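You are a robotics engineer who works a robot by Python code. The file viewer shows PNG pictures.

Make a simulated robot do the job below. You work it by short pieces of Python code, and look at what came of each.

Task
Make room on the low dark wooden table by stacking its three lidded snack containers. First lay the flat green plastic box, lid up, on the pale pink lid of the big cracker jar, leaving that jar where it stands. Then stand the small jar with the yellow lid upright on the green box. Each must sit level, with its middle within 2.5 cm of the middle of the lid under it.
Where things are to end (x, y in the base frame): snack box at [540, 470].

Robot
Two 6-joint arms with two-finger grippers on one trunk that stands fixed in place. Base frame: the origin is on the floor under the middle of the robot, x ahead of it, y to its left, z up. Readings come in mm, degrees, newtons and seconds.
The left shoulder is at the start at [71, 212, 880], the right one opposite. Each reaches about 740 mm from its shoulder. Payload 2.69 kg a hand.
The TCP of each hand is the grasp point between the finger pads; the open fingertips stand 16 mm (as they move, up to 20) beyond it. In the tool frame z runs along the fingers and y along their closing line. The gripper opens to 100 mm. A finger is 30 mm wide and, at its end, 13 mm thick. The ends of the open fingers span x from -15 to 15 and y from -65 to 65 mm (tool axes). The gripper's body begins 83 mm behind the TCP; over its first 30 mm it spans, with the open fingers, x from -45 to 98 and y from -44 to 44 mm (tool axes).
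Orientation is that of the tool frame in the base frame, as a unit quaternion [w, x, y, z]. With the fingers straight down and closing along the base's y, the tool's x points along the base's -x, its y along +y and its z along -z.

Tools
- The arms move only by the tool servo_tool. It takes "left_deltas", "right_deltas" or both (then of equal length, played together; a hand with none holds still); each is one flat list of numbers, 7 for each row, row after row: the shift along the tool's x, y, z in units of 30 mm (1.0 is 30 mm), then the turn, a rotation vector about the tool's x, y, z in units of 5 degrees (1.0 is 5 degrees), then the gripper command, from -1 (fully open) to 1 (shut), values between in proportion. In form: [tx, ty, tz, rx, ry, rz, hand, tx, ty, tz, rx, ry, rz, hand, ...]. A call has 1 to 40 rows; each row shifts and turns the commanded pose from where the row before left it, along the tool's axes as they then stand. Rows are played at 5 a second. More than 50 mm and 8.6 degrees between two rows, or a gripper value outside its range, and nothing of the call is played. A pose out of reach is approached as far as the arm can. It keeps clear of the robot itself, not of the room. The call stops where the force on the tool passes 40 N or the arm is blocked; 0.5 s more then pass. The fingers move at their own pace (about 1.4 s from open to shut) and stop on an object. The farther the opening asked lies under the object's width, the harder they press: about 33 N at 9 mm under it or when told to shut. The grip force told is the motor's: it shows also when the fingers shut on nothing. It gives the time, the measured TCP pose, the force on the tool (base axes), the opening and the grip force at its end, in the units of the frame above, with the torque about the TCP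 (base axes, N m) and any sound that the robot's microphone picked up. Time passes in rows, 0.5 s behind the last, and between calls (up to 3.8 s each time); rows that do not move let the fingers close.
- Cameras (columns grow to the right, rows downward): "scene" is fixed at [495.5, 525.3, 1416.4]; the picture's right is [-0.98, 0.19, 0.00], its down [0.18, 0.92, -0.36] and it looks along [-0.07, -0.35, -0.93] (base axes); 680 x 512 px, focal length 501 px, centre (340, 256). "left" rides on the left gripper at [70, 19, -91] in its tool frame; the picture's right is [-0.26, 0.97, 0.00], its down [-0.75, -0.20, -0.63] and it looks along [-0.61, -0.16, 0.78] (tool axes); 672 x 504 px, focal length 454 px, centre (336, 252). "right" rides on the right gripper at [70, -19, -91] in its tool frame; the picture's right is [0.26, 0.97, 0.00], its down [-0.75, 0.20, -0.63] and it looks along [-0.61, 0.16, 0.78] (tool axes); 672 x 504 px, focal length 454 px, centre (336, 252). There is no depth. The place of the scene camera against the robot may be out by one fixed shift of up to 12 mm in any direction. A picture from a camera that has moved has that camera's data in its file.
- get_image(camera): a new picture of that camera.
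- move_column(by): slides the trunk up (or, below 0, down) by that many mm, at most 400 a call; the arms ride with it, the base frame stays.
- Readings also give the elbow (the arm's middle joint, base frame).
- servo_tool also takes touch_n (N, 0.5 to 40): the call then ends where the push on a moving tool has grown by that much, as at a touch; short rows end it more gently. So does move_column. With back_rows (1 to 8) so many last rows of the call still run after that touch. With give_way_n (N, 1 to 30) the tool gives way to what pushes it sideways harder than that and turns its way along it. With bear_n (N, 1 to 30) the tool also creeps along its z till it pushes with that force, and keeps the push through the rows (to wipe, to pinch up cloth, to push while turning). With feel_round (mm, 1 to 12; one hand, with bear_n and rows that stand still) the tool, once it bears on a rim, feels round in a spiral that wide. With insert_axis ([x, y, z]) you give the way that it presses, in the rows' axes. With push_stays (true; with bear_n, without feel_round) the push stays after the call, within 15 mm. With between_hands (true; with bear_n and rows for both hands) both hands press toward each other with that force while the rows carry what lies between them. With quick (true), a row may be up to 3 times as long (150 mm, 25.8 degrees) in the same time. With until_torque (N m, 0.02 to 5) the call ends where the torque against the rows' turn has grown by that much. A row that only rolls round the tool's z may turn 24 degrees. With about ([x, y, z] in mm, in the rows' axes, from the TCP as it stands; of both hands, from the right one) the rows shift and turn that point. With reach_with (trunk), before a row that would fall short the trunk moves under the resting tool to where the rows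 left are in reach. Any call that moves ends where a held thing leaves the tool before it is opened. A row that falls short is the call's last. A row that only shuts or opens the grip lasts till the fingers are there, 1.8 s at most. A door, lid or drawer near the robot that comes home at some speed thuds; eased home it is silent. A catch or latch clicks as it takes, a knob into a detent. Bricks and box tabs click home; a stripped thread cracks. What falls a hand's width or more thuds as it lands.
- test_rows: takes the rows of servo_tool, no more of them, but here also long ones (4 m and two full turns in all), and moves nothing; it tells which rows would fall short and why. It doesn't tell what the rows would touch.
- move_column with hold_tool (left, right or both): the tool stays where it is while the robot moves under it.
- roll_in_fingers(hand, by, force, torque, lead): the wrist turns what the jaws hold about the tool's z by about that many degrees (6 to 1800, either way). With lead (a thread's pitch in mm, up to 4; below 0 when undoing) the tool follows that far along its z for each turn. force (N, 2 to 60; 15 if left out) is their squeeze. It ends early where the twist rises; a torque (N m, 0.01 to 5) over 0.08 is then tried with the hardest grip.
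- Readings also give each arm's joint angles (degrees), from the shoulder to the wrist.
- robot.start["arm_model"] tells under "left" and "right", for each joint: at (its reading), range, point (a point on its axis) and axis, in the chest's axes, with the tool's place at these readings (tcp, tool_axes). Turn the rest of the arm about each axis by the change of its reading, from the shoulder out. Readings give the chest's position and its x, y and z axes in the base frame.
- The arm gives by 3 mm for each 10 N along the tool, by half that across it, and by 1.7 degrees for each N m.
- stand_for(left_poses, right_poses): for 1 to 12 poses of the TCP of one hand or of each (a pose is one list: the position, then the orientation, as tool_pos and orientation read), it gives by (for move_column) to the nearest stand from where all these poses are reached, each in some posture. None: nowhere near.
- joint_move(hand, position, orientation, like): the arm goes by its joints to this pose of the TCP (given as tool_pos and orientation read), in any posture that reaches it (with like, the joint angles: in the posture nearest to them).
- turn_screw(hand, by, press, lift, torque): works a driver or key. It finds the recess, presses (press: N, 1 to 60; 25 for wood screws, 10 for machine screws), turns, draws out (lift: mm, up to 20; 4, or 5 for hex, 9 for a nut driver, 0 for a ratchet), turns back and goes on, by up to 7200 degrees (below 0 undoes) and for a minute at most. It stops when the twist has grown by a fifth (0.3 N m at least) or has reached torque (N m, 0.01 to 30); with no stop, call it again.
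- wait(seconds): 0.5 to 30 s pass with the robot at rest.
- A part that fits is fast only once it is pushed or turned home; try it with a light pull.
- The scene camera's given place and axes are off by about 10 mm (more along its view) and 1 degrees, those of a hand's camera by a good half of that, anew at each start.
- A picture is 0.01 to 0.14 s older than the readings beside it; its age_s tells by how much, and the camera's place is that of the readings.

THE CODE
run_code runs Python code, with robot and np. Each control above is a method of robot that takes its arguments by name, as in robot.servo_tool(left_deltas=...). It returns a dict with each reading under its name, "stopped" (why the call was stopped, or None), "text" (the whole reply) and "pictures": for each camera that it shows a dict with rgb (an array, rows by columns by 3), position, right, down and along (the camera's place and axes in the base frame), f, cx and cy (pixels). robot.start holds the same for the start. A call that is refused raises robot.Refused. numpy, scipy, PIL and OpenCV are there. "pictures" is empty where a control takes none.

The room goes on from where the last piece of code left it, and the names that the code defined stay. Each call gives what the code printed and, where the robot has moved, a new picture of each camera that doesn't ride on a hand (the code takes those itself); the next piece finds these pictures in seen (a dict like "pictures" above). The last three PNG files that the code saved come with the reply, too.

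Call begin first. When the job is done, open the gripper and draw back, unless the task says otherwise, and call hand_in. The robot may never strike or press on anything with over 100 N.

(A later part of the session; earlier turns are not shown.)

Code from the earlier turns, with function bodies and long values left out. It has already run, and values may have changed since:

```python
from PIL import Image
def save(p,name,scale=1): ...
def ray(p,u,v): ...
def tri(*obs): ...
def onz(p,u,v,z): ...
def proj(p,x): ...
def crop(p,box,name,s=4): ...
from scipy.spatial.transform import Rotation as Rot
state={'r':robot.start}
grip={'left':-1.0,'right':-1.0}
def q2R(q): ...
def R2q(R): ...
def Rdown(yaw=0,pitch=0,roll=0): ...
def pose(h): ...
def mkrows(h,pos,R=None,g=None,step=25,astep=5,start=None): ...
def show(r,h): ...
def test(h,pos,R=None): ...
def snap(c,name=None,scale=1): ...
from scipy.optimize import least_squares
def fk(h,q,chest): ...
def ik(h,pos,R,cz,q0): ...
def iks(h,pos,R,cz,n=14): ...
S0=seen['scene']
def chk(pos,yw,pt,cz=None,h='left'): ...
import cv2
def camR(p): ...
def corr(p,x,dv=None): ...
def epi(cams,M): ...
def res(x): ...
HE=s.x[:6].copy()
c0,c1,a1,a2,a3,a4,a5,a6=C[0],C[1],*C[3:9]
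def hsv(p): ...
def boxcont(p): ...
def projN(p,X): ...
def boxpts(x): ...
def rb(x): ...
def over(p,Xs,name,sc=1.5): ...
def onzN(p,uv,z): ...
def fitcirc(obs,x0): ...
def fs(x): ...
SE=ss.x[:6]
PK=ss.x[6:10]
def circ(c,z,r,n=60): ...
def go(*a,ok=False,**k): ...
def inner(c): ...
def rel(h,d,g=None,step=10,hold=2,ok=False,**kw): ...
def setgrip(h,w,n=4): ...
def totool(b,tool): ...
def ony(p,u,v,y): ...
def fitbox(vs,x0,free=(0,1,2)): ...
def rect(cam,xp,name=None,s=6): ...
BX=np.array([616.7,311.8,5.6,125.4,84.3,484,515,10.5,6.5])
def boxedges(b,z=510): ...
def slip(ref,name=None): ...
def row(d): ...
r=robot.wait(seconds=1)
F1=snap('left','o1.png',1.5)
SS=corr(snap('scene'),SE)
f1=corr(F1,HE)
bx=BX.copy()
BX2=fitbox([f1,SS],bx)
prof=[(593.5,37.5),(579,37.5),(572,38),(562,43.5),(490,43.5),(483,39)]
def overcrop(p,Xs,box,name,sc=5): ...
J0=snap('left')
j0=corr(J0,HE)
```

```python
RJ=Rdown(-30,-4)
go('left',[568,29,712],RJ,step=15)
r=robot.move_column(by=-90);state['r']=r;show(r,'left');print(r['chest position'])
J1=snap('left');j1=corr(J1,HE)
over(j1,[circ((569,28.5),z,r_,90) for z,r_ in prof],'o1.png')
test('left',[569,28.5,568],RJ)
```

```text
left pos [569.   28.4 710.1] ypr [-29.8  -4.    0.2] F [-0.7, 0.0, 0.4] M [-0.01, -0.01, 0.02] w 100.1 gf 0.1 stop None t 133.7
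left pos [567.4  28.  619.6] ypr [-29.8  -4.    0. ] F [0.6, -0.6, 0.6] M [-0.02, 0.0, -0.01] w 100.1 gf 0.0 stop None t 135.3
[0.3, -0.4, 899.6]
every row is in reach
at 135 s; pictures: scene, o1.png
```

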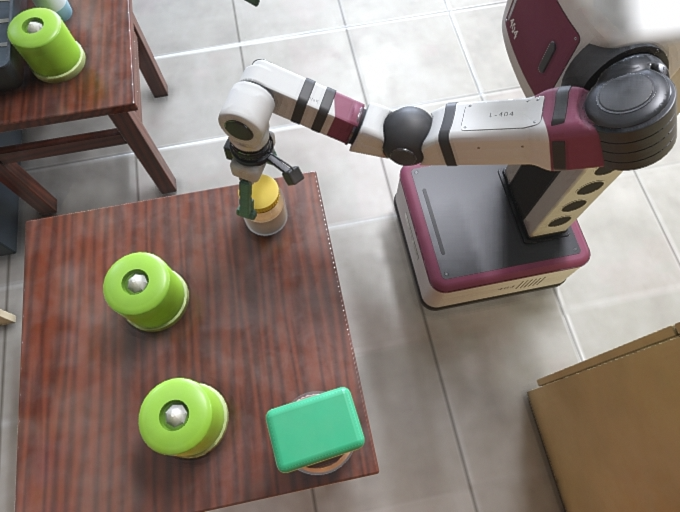

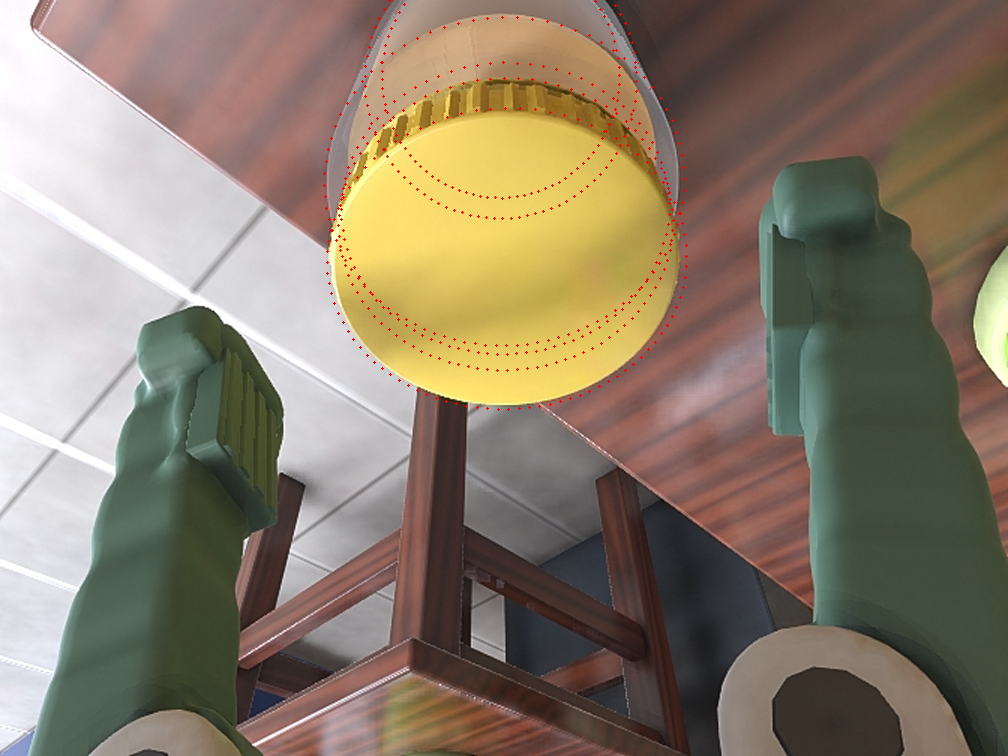

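```python
r=go('left',[569,28.5,569],RJ,step=5,hold=2,touch_n=3,ok=True)
if not r['stopped']:
    for w in [92,87,82,77]:
        r=setgrip('left',w)
        if r['left_finger_force']>3: break
J2=snap('left','o1.png',1.5)
```

```text
left pos [567.7  29.9 569.3] ypr [-29.8  -3.9  -0. ] F [0.9, -0.7, -0.2] M [0.0, 0.01, 0.01] w 100.1 gf 0.1 stop None t 138.2
left pos [569.4  29.1 569.3] ypr [-30.3  -4.    0. ] F [-0.1, 0.1, -0.2] M [0.01, -0.03, 0.0] w 92.2 gf 0.1 stop None t 140.0
left pos [569.6  29.  569.2] ypr [-30.3  -4.    0. ] F [0.5, 0.4, 1.0] M [0.03, -0.01, 0.0] w 88.4 gf 3.9 stop None t 141.3
at 141 s; pictures: scene, o1.png
```

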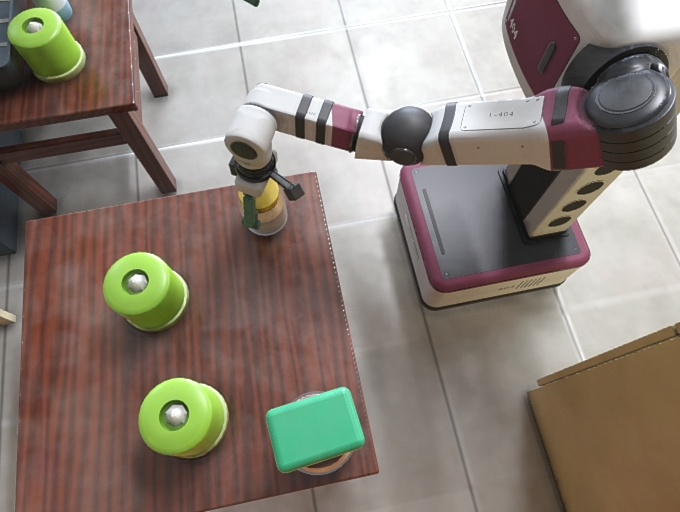

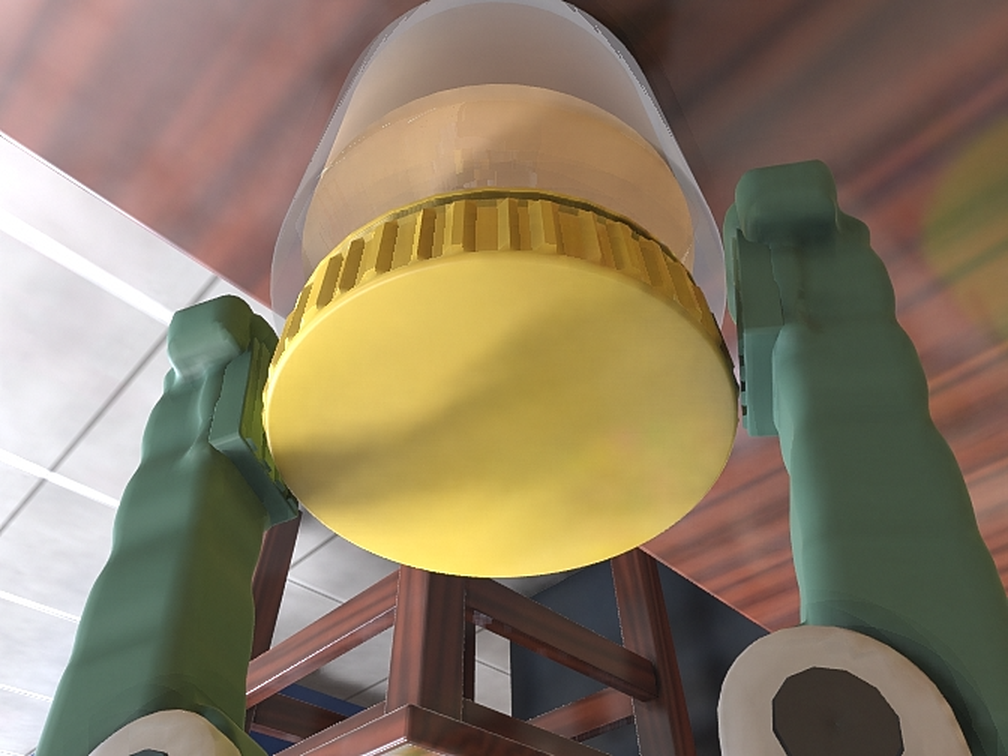

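```python
setgrip('left',81)
J3=snap('left');RJ=J3['tool'][1]
rel('left',[0,0,8],step=1.5,hold=2)
r=robot.wait(seconds=5);state['r']=r;show(r,'left');print(r['left_mean force'])
def blend(a,b,name): Image.fromarray(((a['rgb'].astype(int)+b['rgb'])//2).astype(np.uint8)).resize((1008,756),Image.LANCZOS).save(name)
J4=snap('left');blend(J3,J4,'o1.png')
```

```text
left pos [567.8  28.7 570.5] ypr [-30.3  -4.3   0.1] F [-1.1, 0.1, 2.3] M [0.0, 0.02, -0.01] w 86.6 gf 18.7 stop None t 142.8
left pos [569.1  28.7 575.4] ypr [-30.3  -4.1  -0.1] F [-0.5, 0.7, -2.1] M [0.01, 0.02, 0.01] w 84.7 gf 11.9 stop None t 144.4
left pos [569.2  28.7 575.3] ypr [-30.3  -4.1  -0.1] F [-0.4, -0.4, -2.3] M [0.03, 0.03, 0.02] w 84.7 gf 12.3 stop None t 149.4
[0.04, -0.1, -2.91]
at 149 s; pictures: scene, o1.png
```

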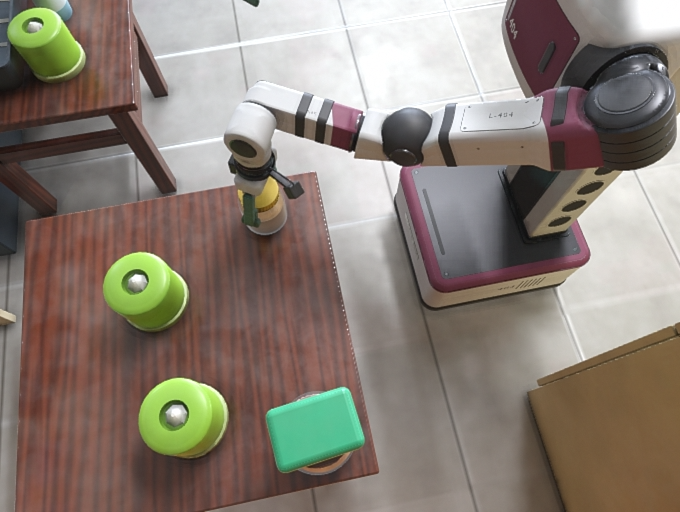

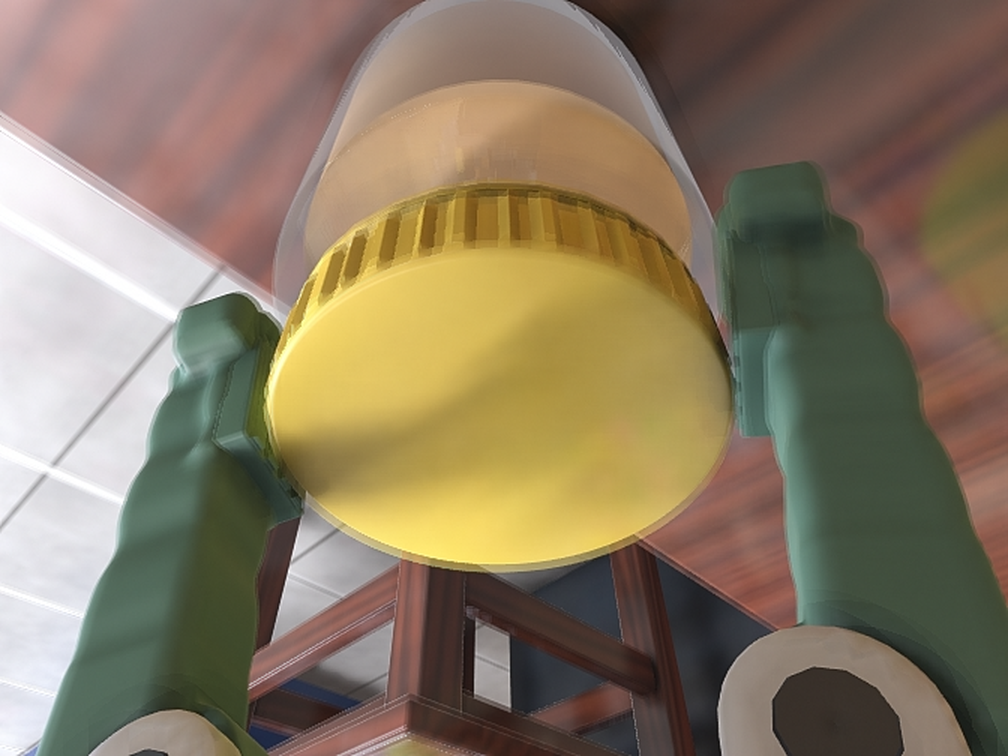

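```python
TC=totool(corr(J3,HE),J3['tool'])
def lidcont(b):
    h=hsv(b);m=((h[...,0]>20)&(h[...,0]<35)&(h[...,1]>110)&(h[...,2]>95)).astype(np.uint8)
    m[:, :165]=0;m[:,497:]=0;m[400:]=0
    m=cv2.morphologyEx(m,cv2.MORPH_OPEN,np.ones((5,5)))
    cs,_=cv2.findContours(m,cv2.RETR_EXTERNAL,cv2.CHAIN_APPROX_NONE);return max(cs,key=cv2.contourArea)[:,0,:].astype(float)+.5
def lidfit(b):
    c=lidcont(b);c=c[(c[:,1]>290)&((c[:,0]>215)|(c[:,1]>345))&(c[:,0]<485)]
    n=RJ.inv().apply([0,0,1.])
    def f(x):
        o=TC['position'];D=np.array([ray(TC,u,v)[1] for u,v in c]);t=((x-o)@n)/(D@n)
        return np.linalg.norm(o+D*t[:,None]-x,axis=1)-37
    s=least_squares(f,[0,0,-24.],loss='soft_l1');print('lid in tool',s.x.round(1),np.abs(s.fun).mean().round(2),'lowest row',c[:,1].max());return s.x
for b in (J2,J3,J4): lidfit(b)
rel('left',[0,0,5],step=1.5,hold=2)
r=robot.wait(seconds=5);state['r']=r;show(r,'left');print(r['left_mean force'])
J5=snap('left');lidfit(J5);blend(J4,J5,'o1.png')
```

```text
lid in tool [ -6.2   0.3 -20.5] 0.12 lowest row 383.5
lid in tool [ -6.1   0.3 -19.4] 0.13 lowest row 380.5
lid in tool [ -6.4   0.2 -17.2] 0.12 lowest row 374.5
left pos [570.2  27.9 582.1] ypr [-30.3  -4.1  -0.1] F [0.4, -0.3, -2.9] M [0.0, -0.01, 0.03] w 84.7 gf 12.5 stop None t 150.9
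left pos [570.2  27.9 581.9] ypr [-30.3  -4.1  -0.1] F [0.3, -0.6, -3.1] M [0.06, 0.02, 0.03] w 84.7 gf 11.9 stop None t 155.9
[-0.02, -0.01, -2.99]
lid in tool [ -6.6   0.2 -17.1] 0.13 lowest row 374.5
at 156 s; pictures: scene, o1.png
```

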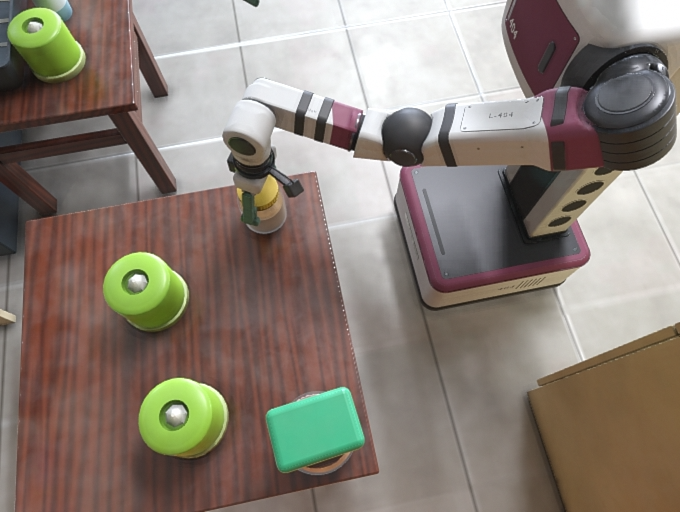

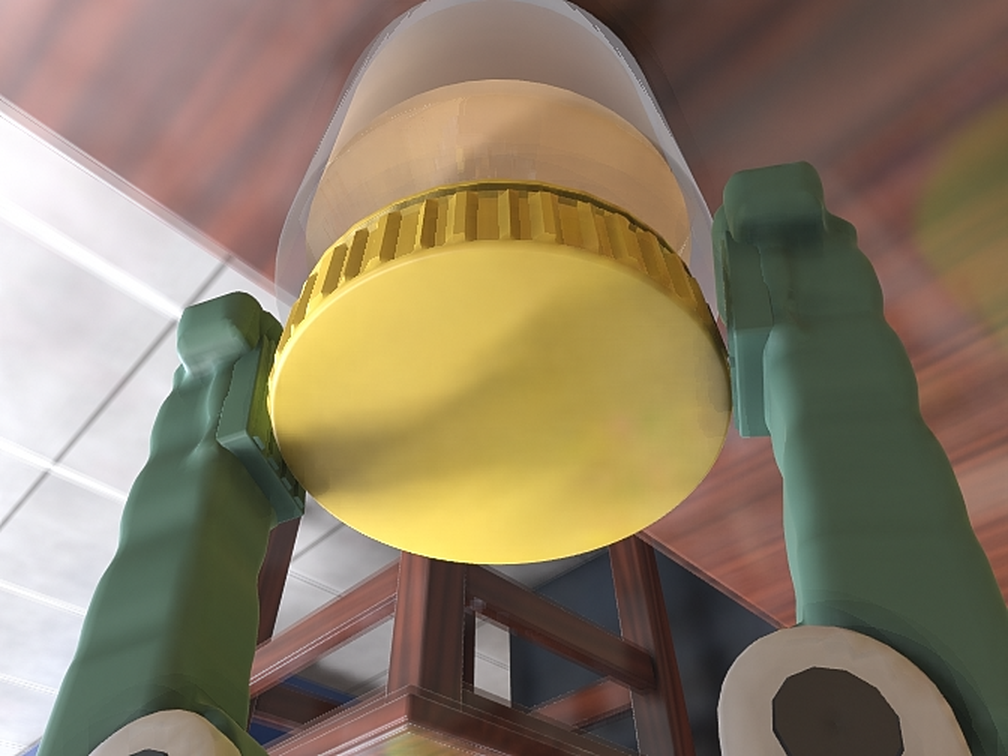

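```python
setgrip('left',77.5)
J6=snap('left');lidfit(J6)
go('left',[566,70,582],RJ,step=6,hold=1)
p,R=pose('left');g=grip['left']
seq=[(0,0,12),(0,0,0),(0,0,-12),(0,0,0),(0,13,0),(0,0,0),(0,-13,0),(0,0,0),(-10,0,0),(10,0,0)]*3+[(0,0,0)]*2
r=robot.servo_tool(left_deltas=[float(x) for d in seq for x in row(d)]);state['r']=r;show(r,'left')
r=robot.wait(seconds=10);state['r']=r;show(r,'left');print(r['left_mean force'])
J7=snap('left');lidfit(J7);blend(J5,J7,'o1.png')
```

```text
left pos [569.1  29.5 581.3] ypr [-30.3  -3.9  -0.1] F [-0.2, -0.2, -3.5] M [-0.01, 0.01, -0.03] w 84.2 gf 18.8 stop None t 157.7
lid in tool [ -6.6   0.2 -17.1] 0.13 lowest row 374.5
left pos [565.9  69.3 581. ] ypr [-30.3  -3.9  -0.1] F [0.3, -0.4, -3.2] M [0.01, -0.02, 0.0] w 84.2 gf 19.0 stop None t 159.6
left pos [565.2  68.8 581.3] ypr [-30.1  -4.5   0.1] F [1.6, -0.5, -2.4] M [-0.01, -0.01, 0.02] w 84.2 gf 19.1 stop None t 166.0
left pos [565.1  68.5 581.1] ypr [-30.1  -4.5   0.1] F [0.0, 0.2, -2.5] M [0.02, 0.01, 0.03] w 84.2 gf 18.8 stop None t 176.0
[-0.12, 0.06, -2.95]
lid in tool [ -6.8   0.1 -16.9] 0.11 lowest row 374.5
at 176 s; pictures: scene, o1.png
```

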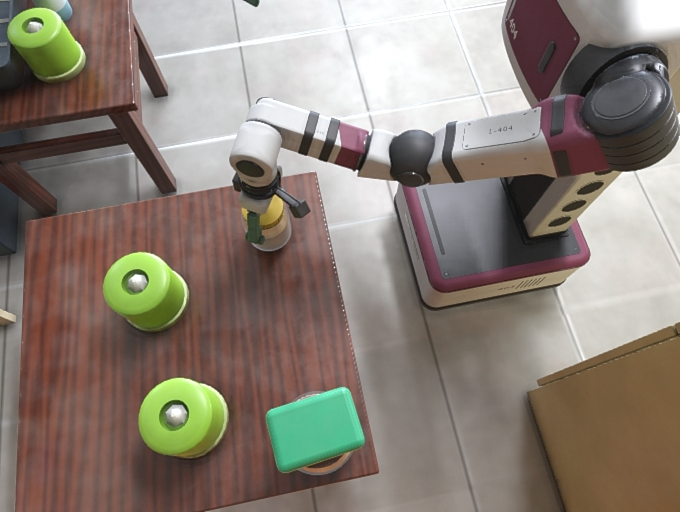

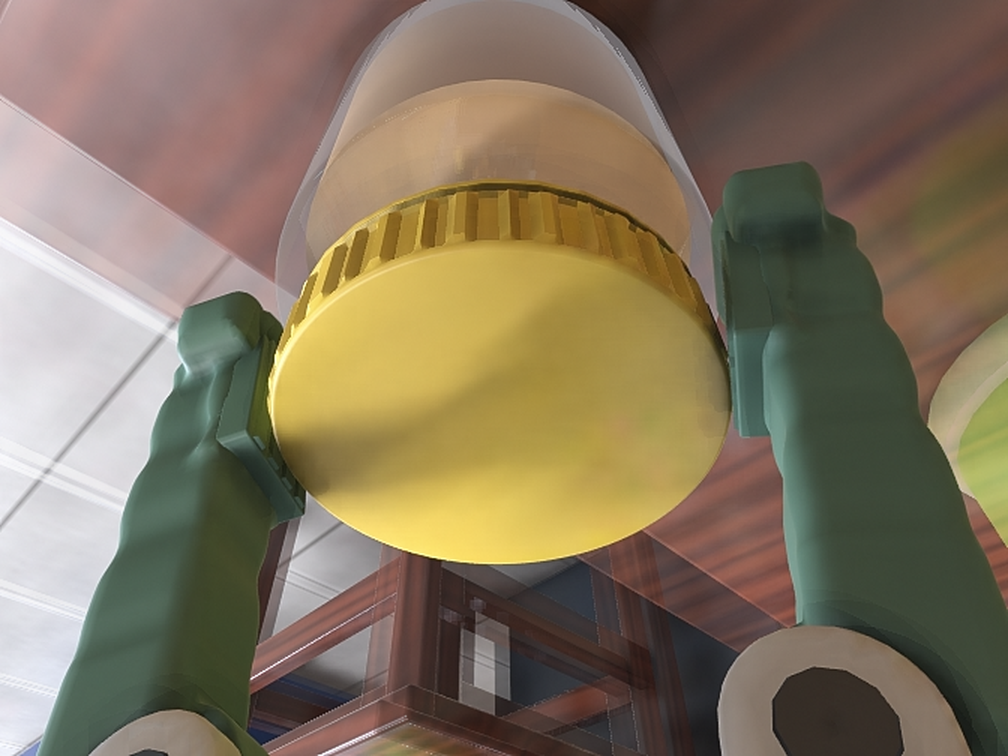

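```python
RJ2=Rot.from_euler('z',30,degrees=True)*RJ
for cz,a in [(900,((560,180,584),-15,-4)),(900,((555,300,584),0,-4)),(1093,((548,380,776),0,-4)),(1093,((538,466,776),0,-4)),(1093,((538,466,750),0,-4))]: chk(*a,cz=cz)
test('left',[555,300,584],RJ2)
go('left',[555,300,584],RJ2,step=9,astep=2,hold=2)
J8=snap('left','o1.png',1.5);lidfit(J8)
```

```text
(560, 180, 584) -15 -4 900 [  49.    1.    0.   65.    7. -107.   -0.] 0.0 8
(555, 300, 584) 0 -4 900 [  45.   17.    0.   67.   18. -107.    7.] 0.0 8
(548, 380, 776) 0 -4 1093 [  45.   27.    0.   61.   25. -102.    0.] 0.0 13
(538, 466, 776) 0 -4 1093 [ 49.  36.   0.  42.  30. -93. -13.] 0.0 22
(538, 466, 750) 0 -4 1093 [ 51.  34.   0.  32.  28. -86. -15.] 0.0 29
every row is in reach
left pos [554.4 298.8 585.1] ypr [-0.6 -4.   0.4] F [0.9, 0.7, -3.3] M [0.04, 0.02, 0.01] w 84.2 gf 18.9 stop None t 181.8
lid in tool [ -6.    0.3 -17.5] 0.15 lowest row 375.5
at 182 s; pictures: scene, o1.png
```

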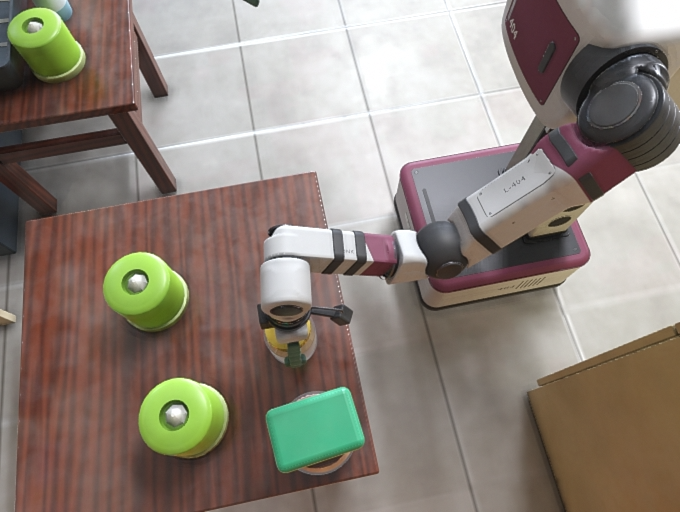

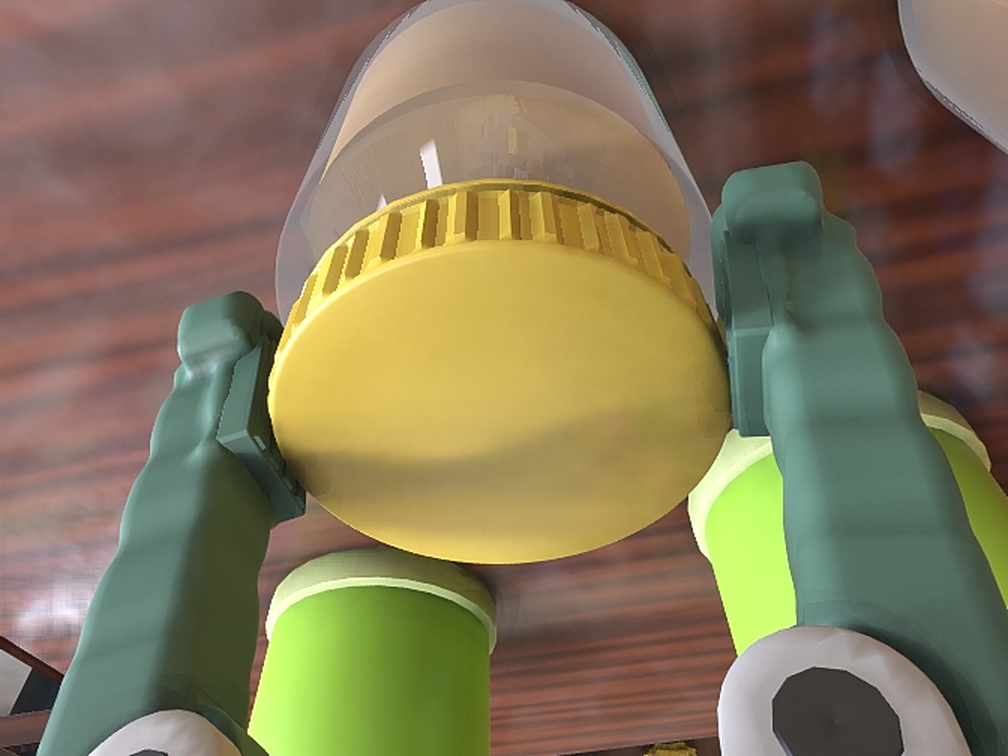

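```python
r=robot.move_column(by=193,touch_n=15);state['r']=r;show(r,'left');print(r['chest position'])
assert r['left_width']>83.5 and r['left_finger_force']>15 and not r['stopped'] and r['left_tool_pos'][2]>772
go('left',[537.5,467,777],RJ2,step=8,hold=2)
J9=snap('left');lidfit(J9);j9=corr(J9,HE)
over(j9,[boxpts(BX2)],'o1.png')
SS=corr(snap('scene'),SE);p,R=pose('left')
overcrop(SS,[boxpts(BX2),circ(p,p[2]-89.6+7,43.5)],(230,350,410,510),'o2.png')
```

```text
left pos [555.1 300.1 778. ] ypr [-0.6 -3.9  0.5] F [0.1, -0.1, -3.5] M [-0.01, 0.0, -0.01] w 84.2 gf 18.8 stop None t 194.5
[0.8, 0.9, 1094.0]
left pos [536.5 465.9 777.6] ypr [ 0.1 -4.5 -0.2] F [0.0, 0.4, -3.5] M [0.02, 0.02, 0.0] w 84.2 gf 18.4 stop None t 199.2
lid in tool [-20.5  -1.   -7.3] 2.16 lowest row 375.5
at 199 s; pictures: scene, o1.png, o2.png
```

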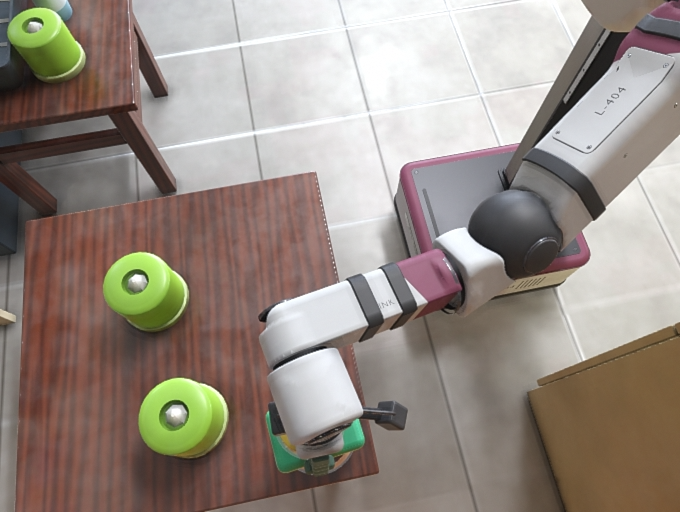

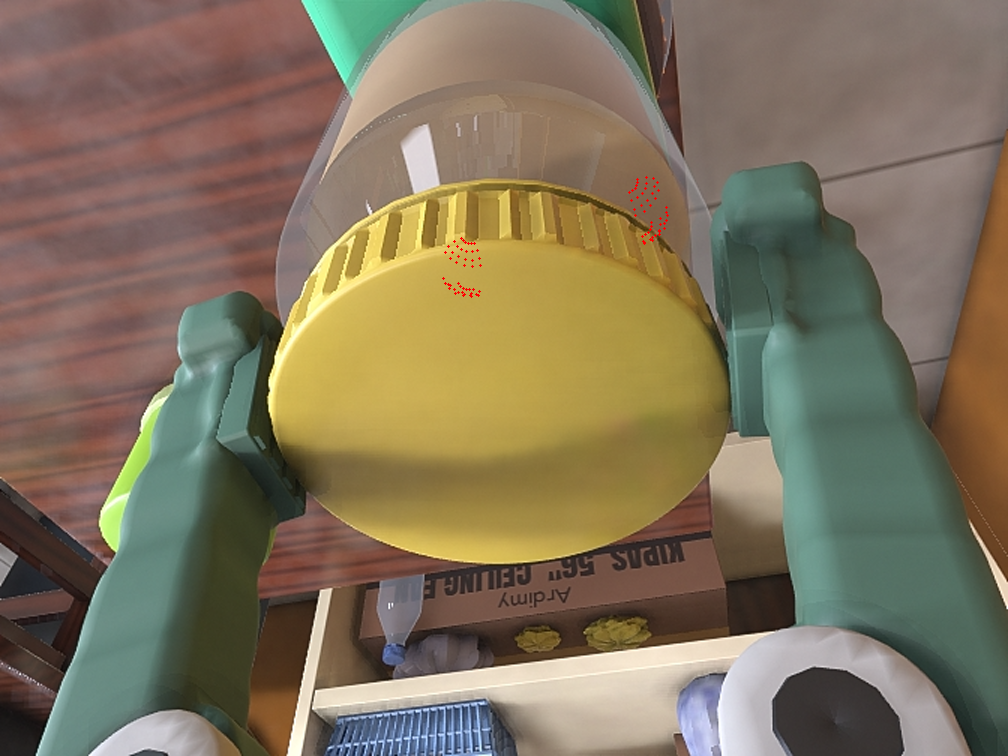

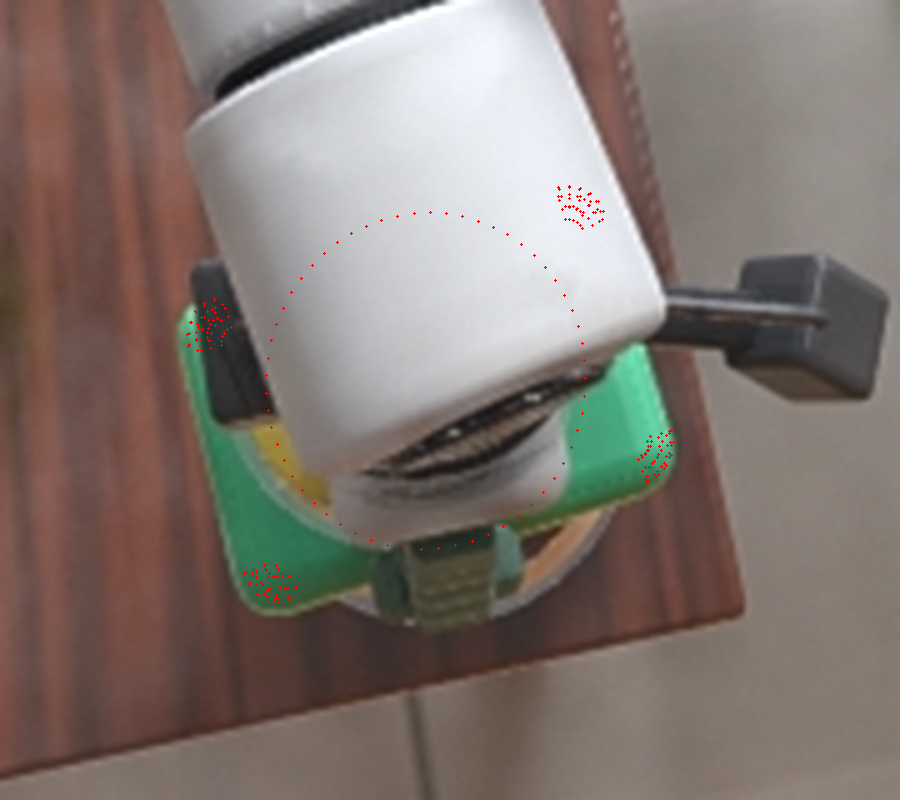

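```python
go('left',[537.5,467,764],RJ2,step=3,hold=1,touch_n=3,ok=True)
r=go('left',[537.5,467,748],RJ2,step=1.0,touch_n=3.5,ok=True)
r=robot.wait(seconds=1);state['r']=r;show(r,'left');print(r['left_mean force'])
J10=snap('left');blend(J9,J10,'o1.png')
```

```text
left pos [539.7 468.4 763.2] ypr [-0.2 -4.4  0.1] F [-0.6, -0.3, -2.6] M [-0.02, 0.06, -0.02] w 84.2 gf 18.1 stop None t 200.9
left pos [537.1 465.8 757. ] ypr [-0.2 -4.4  0.1] F [0.4, -1.0, -2.3] M [-0.02, 0.04, -0.02] w 84.2 gf 19.1 stop stopped in row 10 (left hand): the force on the tool changed by as much as was asked; the commanded pose now lies on the row's line, as far along as the tool got t 203.4
left pos [537.3 465.9 757. ] ypr [-0.3 -4.2  0.1] F [-0.4, 0.0, -0.9] M [0.01, 0.04, 0.0] w 84.2 gf 18.4 stop None t 204.4
[-0.37, -0.23, -2.04]
at 204 s; pictures: scene, o1.png
```

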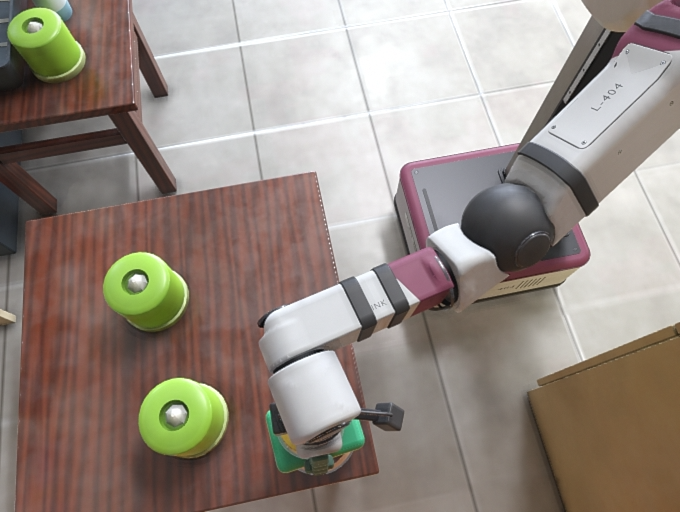

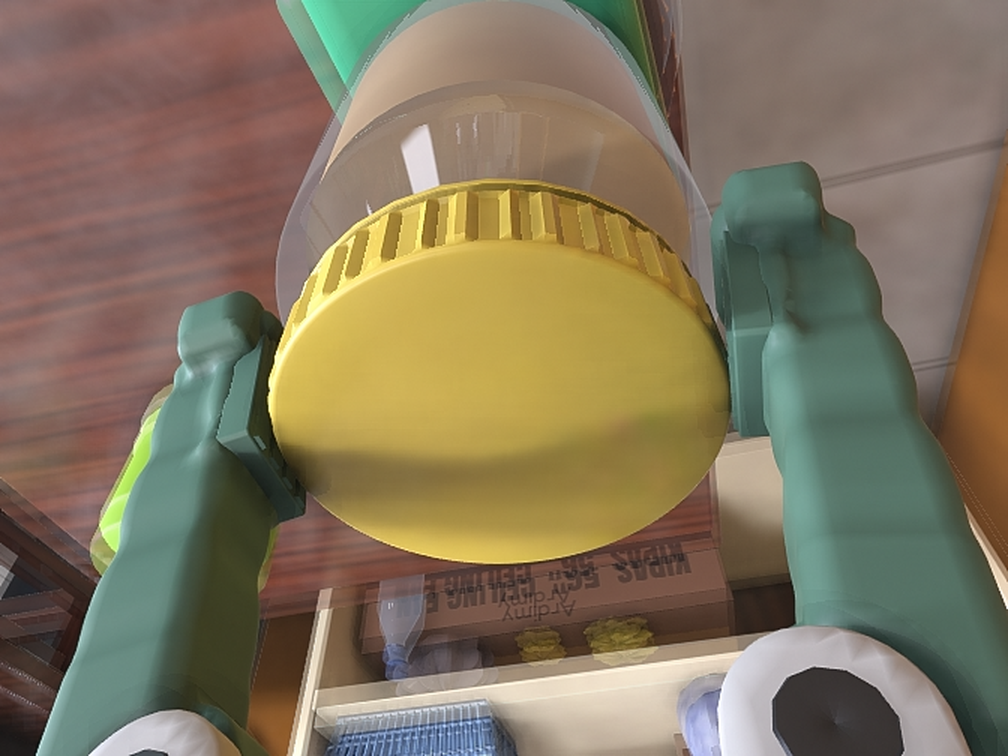

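```python
for i in range(3):
    rel('left',[0,0,-0.6],hold=4,touch_n=6,ok=True)
    r=robot.wait(seconds=1);state['r']=r;print(r['left_mean force'],r['left_tool_pos'],r['left_moment'])
    if r['left_mean force'][2]>-0.6: break
```

```text
left pos [538.2 466.8 756.8] ypr [-0.2 -4.1  0. ] F [0.0, -1.3, -1.0] M [-0.04, 0.1, -0.01] w 84.2 gf 18.7 stop None t 205.7
[0.07, -0.68, -0.18] [538.2, 466.9, 756.8] [-0.07, 0.07, 0.0]
at 207 s; pictures: scene
```

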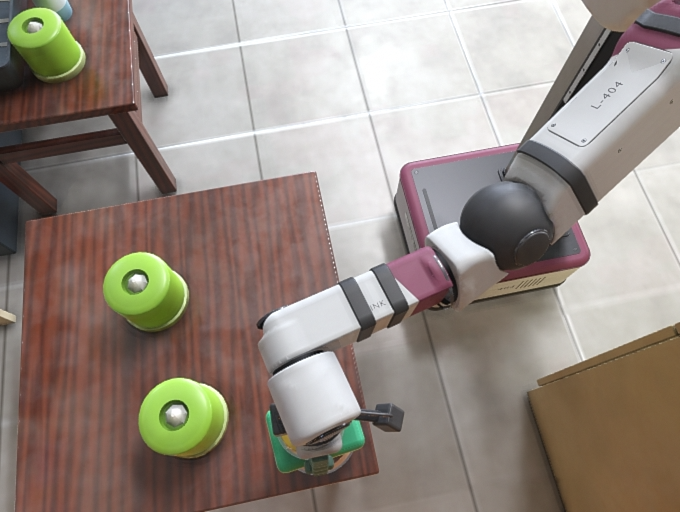

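```python
gs=[1-w/50 for w in (81,84.5,88,92,96,100,100,100,100)]
r=robot.servo_tool(left_deltas=[float(x) for g in gs for x in (0,0,0,0,0,0,g)]);state['r']=r;grip['left']=-1.0;show(r,'left')
K0=snap('left','o1.png',1.5)
test('left',[537,467,830],pose('left')[1])
```

```text
left pos [538.6 465.1 754.6] ypr [-0.2 -4.1  0. ] F [-0.1, -0.4, 0.6] M [0.01, -0.02, 0.02] w 100.1 gf 0.1 stop None t 209.2
every row is in reach
at 209 s; pictures: scene, o1.png
```

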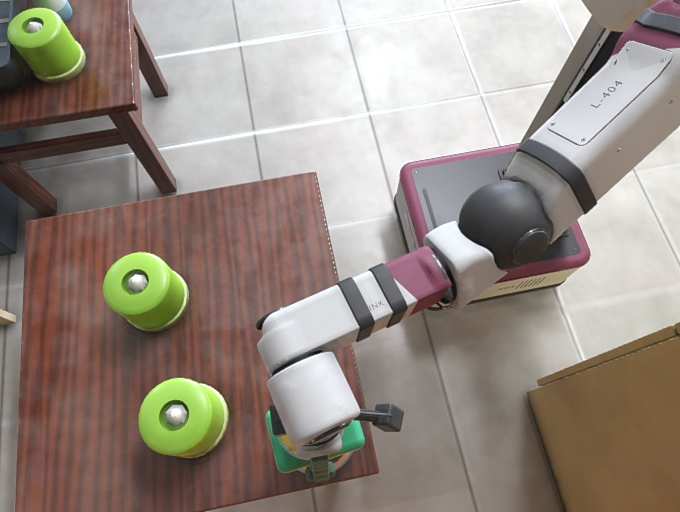

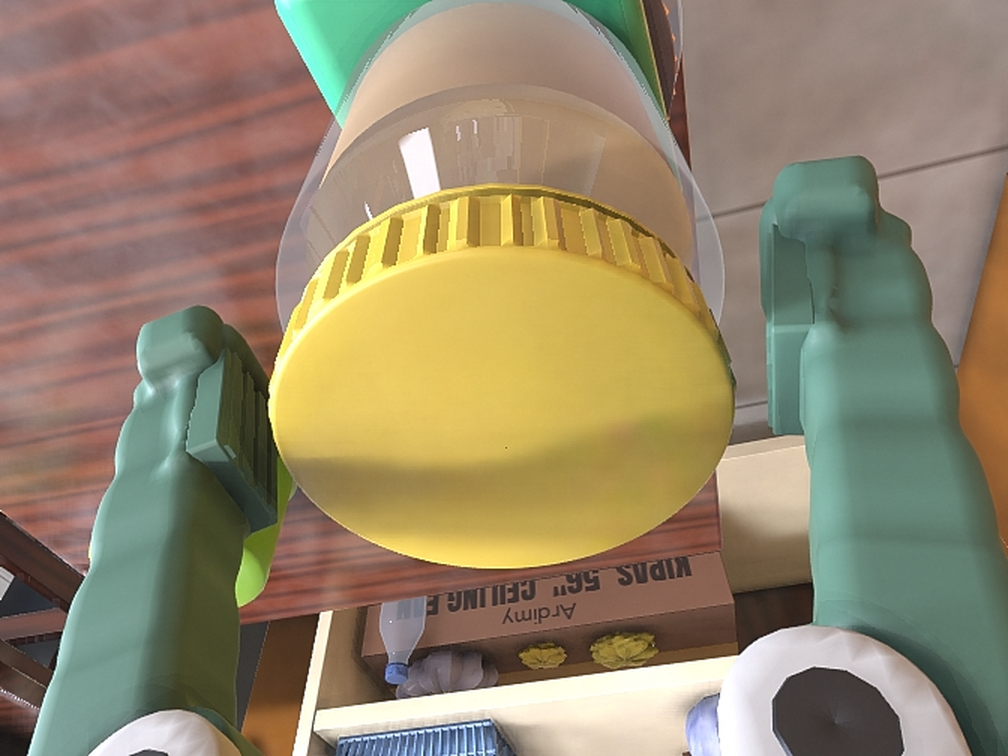

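```python
go('left',[538,466,832],step=5,touch_n=4)
go('left',[470,440,850],Rdown(12,-15),step=12)
go('left',[400,390,830],Rdown(28,-22),step=15,hold=2)
r=robot.wait(seconds=5);state['r']=r
K1=snap('left');k1=corr(K1,HE)
SS=corr(snap('scene'),SE)
save(K1,'o1.png',1.5);crop(SS,(230,350,410,510),'o2.png',5)
blend(S0,SS,'o3.png')
```

```text
left pos [537.  467.8 833.5] ypr [-0.2 -4.1  0. ] F [0.5, 0.4, 0.2] M [-0.01, 0.02, 0.03] w 100.1 gf 0.1 stop None t 212.9
left pos [469.3 438.3 850.5] ypr [ 12.3 -15.3   0.1] F [-0.4, -0.6, 0.0] M [-0.01, -0.03, 0.0] w 100.1 gf 0.1 stop None t 214.8
left pos [399.4 392.  830.9] ypr [ 27.7 -22.1   0.1] F [-0.6, -0.5, 0.4] M [0.0, 0.0, -0.04] w 100.1 gf 0.1 stop None t 216.5
at 221 s; pictures: scene, o1.png, o2.png, o3.png
```

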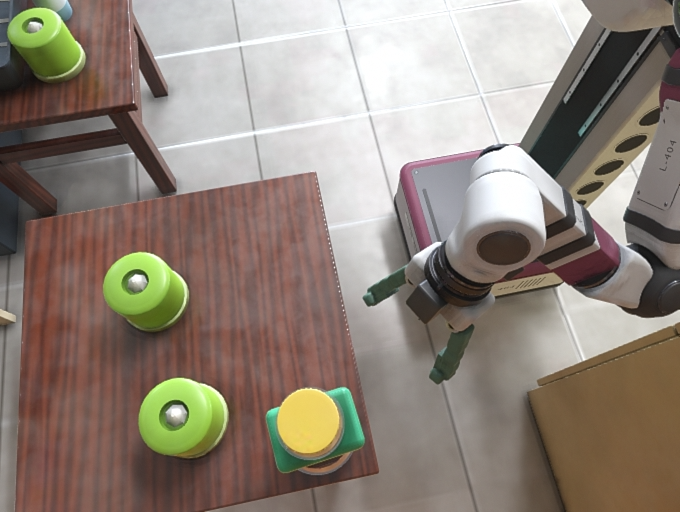

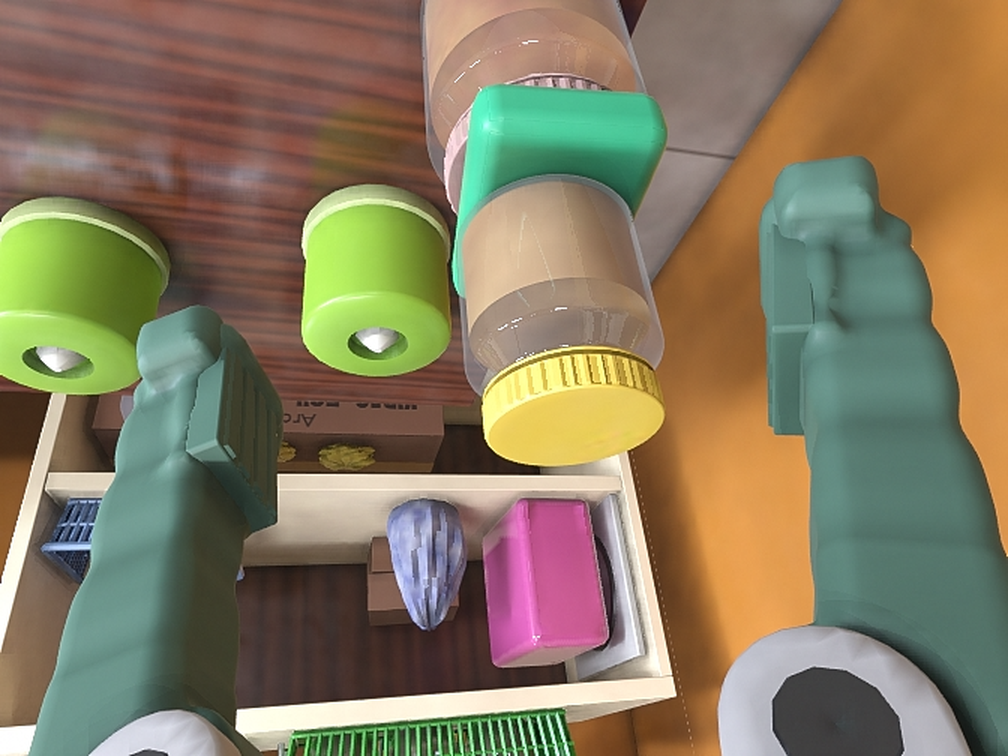

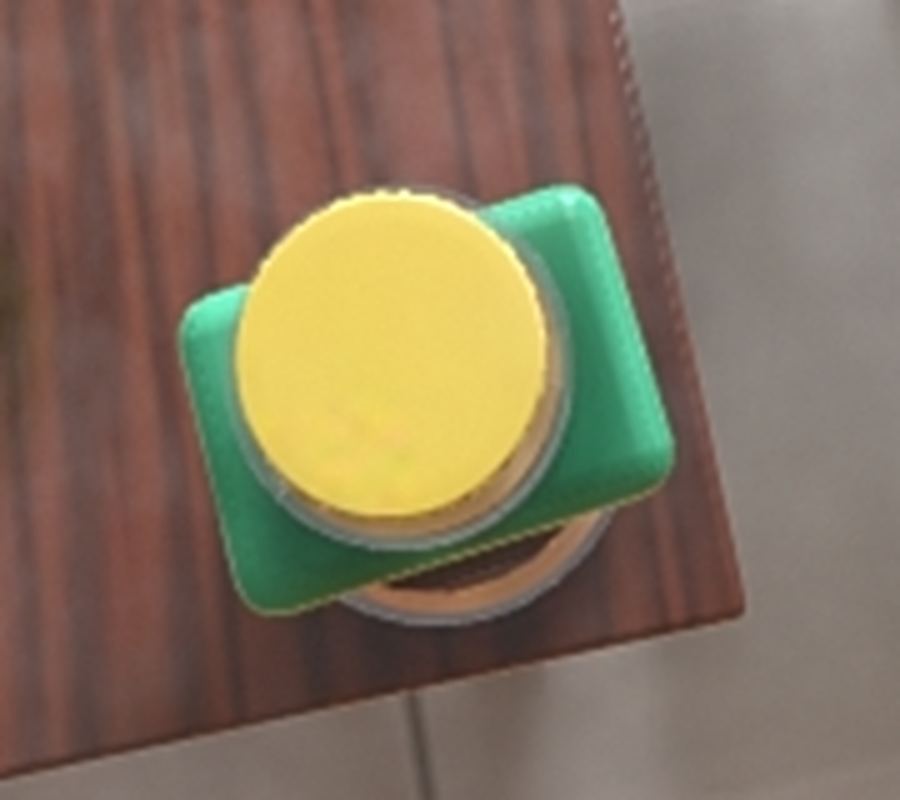

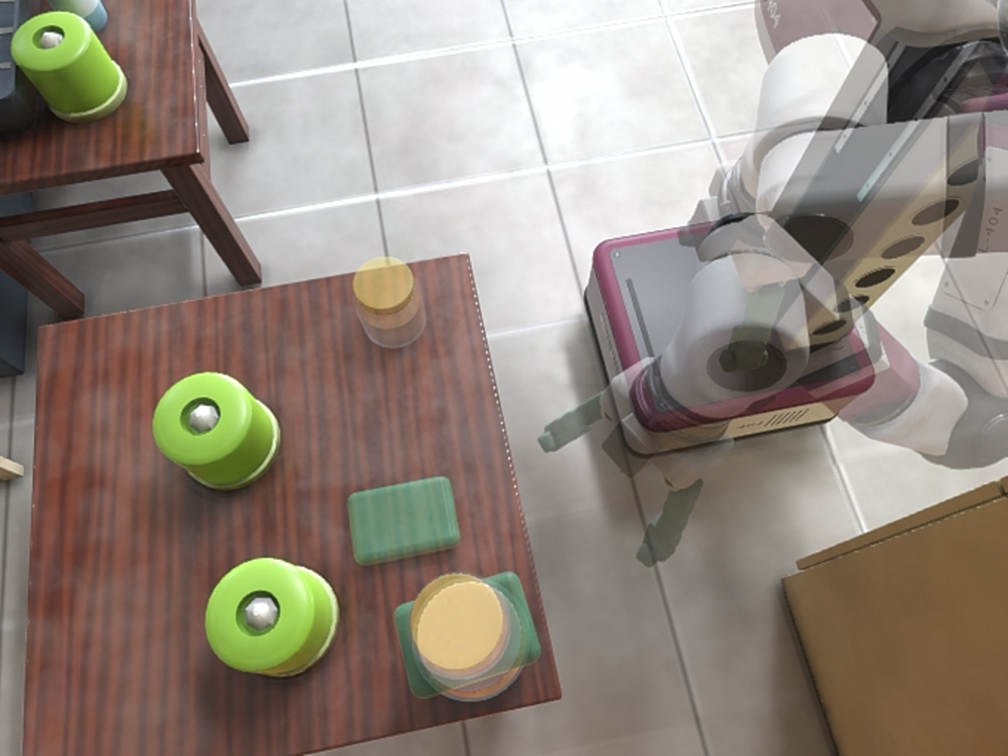

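```python
ys=np.array([(236,360),(275,250),(390,193),(500,238),(547,350),(505,468),(390,517),(280,472)])/5+[230,350]
yk=np.array([(486,437),(505,410),(550,388),(600,384),(645,392),(664,412),(640,445),(560,465),(510,459)])/1.5
yl,e=fitcirc([(SS,ys),(k1,yk)],[538,467,777,37.5]);print('yellow lid',yl,e)
print('box vs pink',np.linalg.norm(BX2[:2]-PK[:2]).round(1),'jar vs box',np.linalg.norm(yl[:2]-BX2[:2]).round(1))
over(k1,[boxpts(BX2),circ(PK,PK[2],PK[3]),circ(yl,yl[2],yl[3]),circ(yl,673,43.5)],'o1.png')
```

```text
yellow lid [540.3 464.4 774.9  38. ] 0.48
box vs pink 2.1 jar vs box 3.1
at 221 s; pictures: o1.png
```

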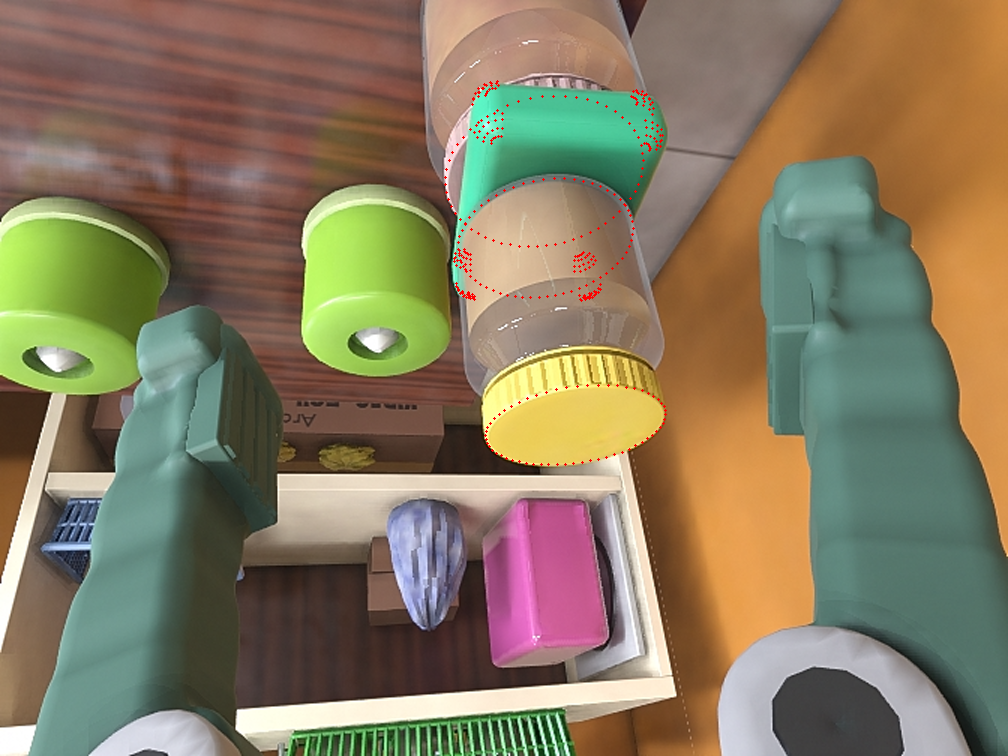

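Request:
hand_in()

```text
Handed in.
```

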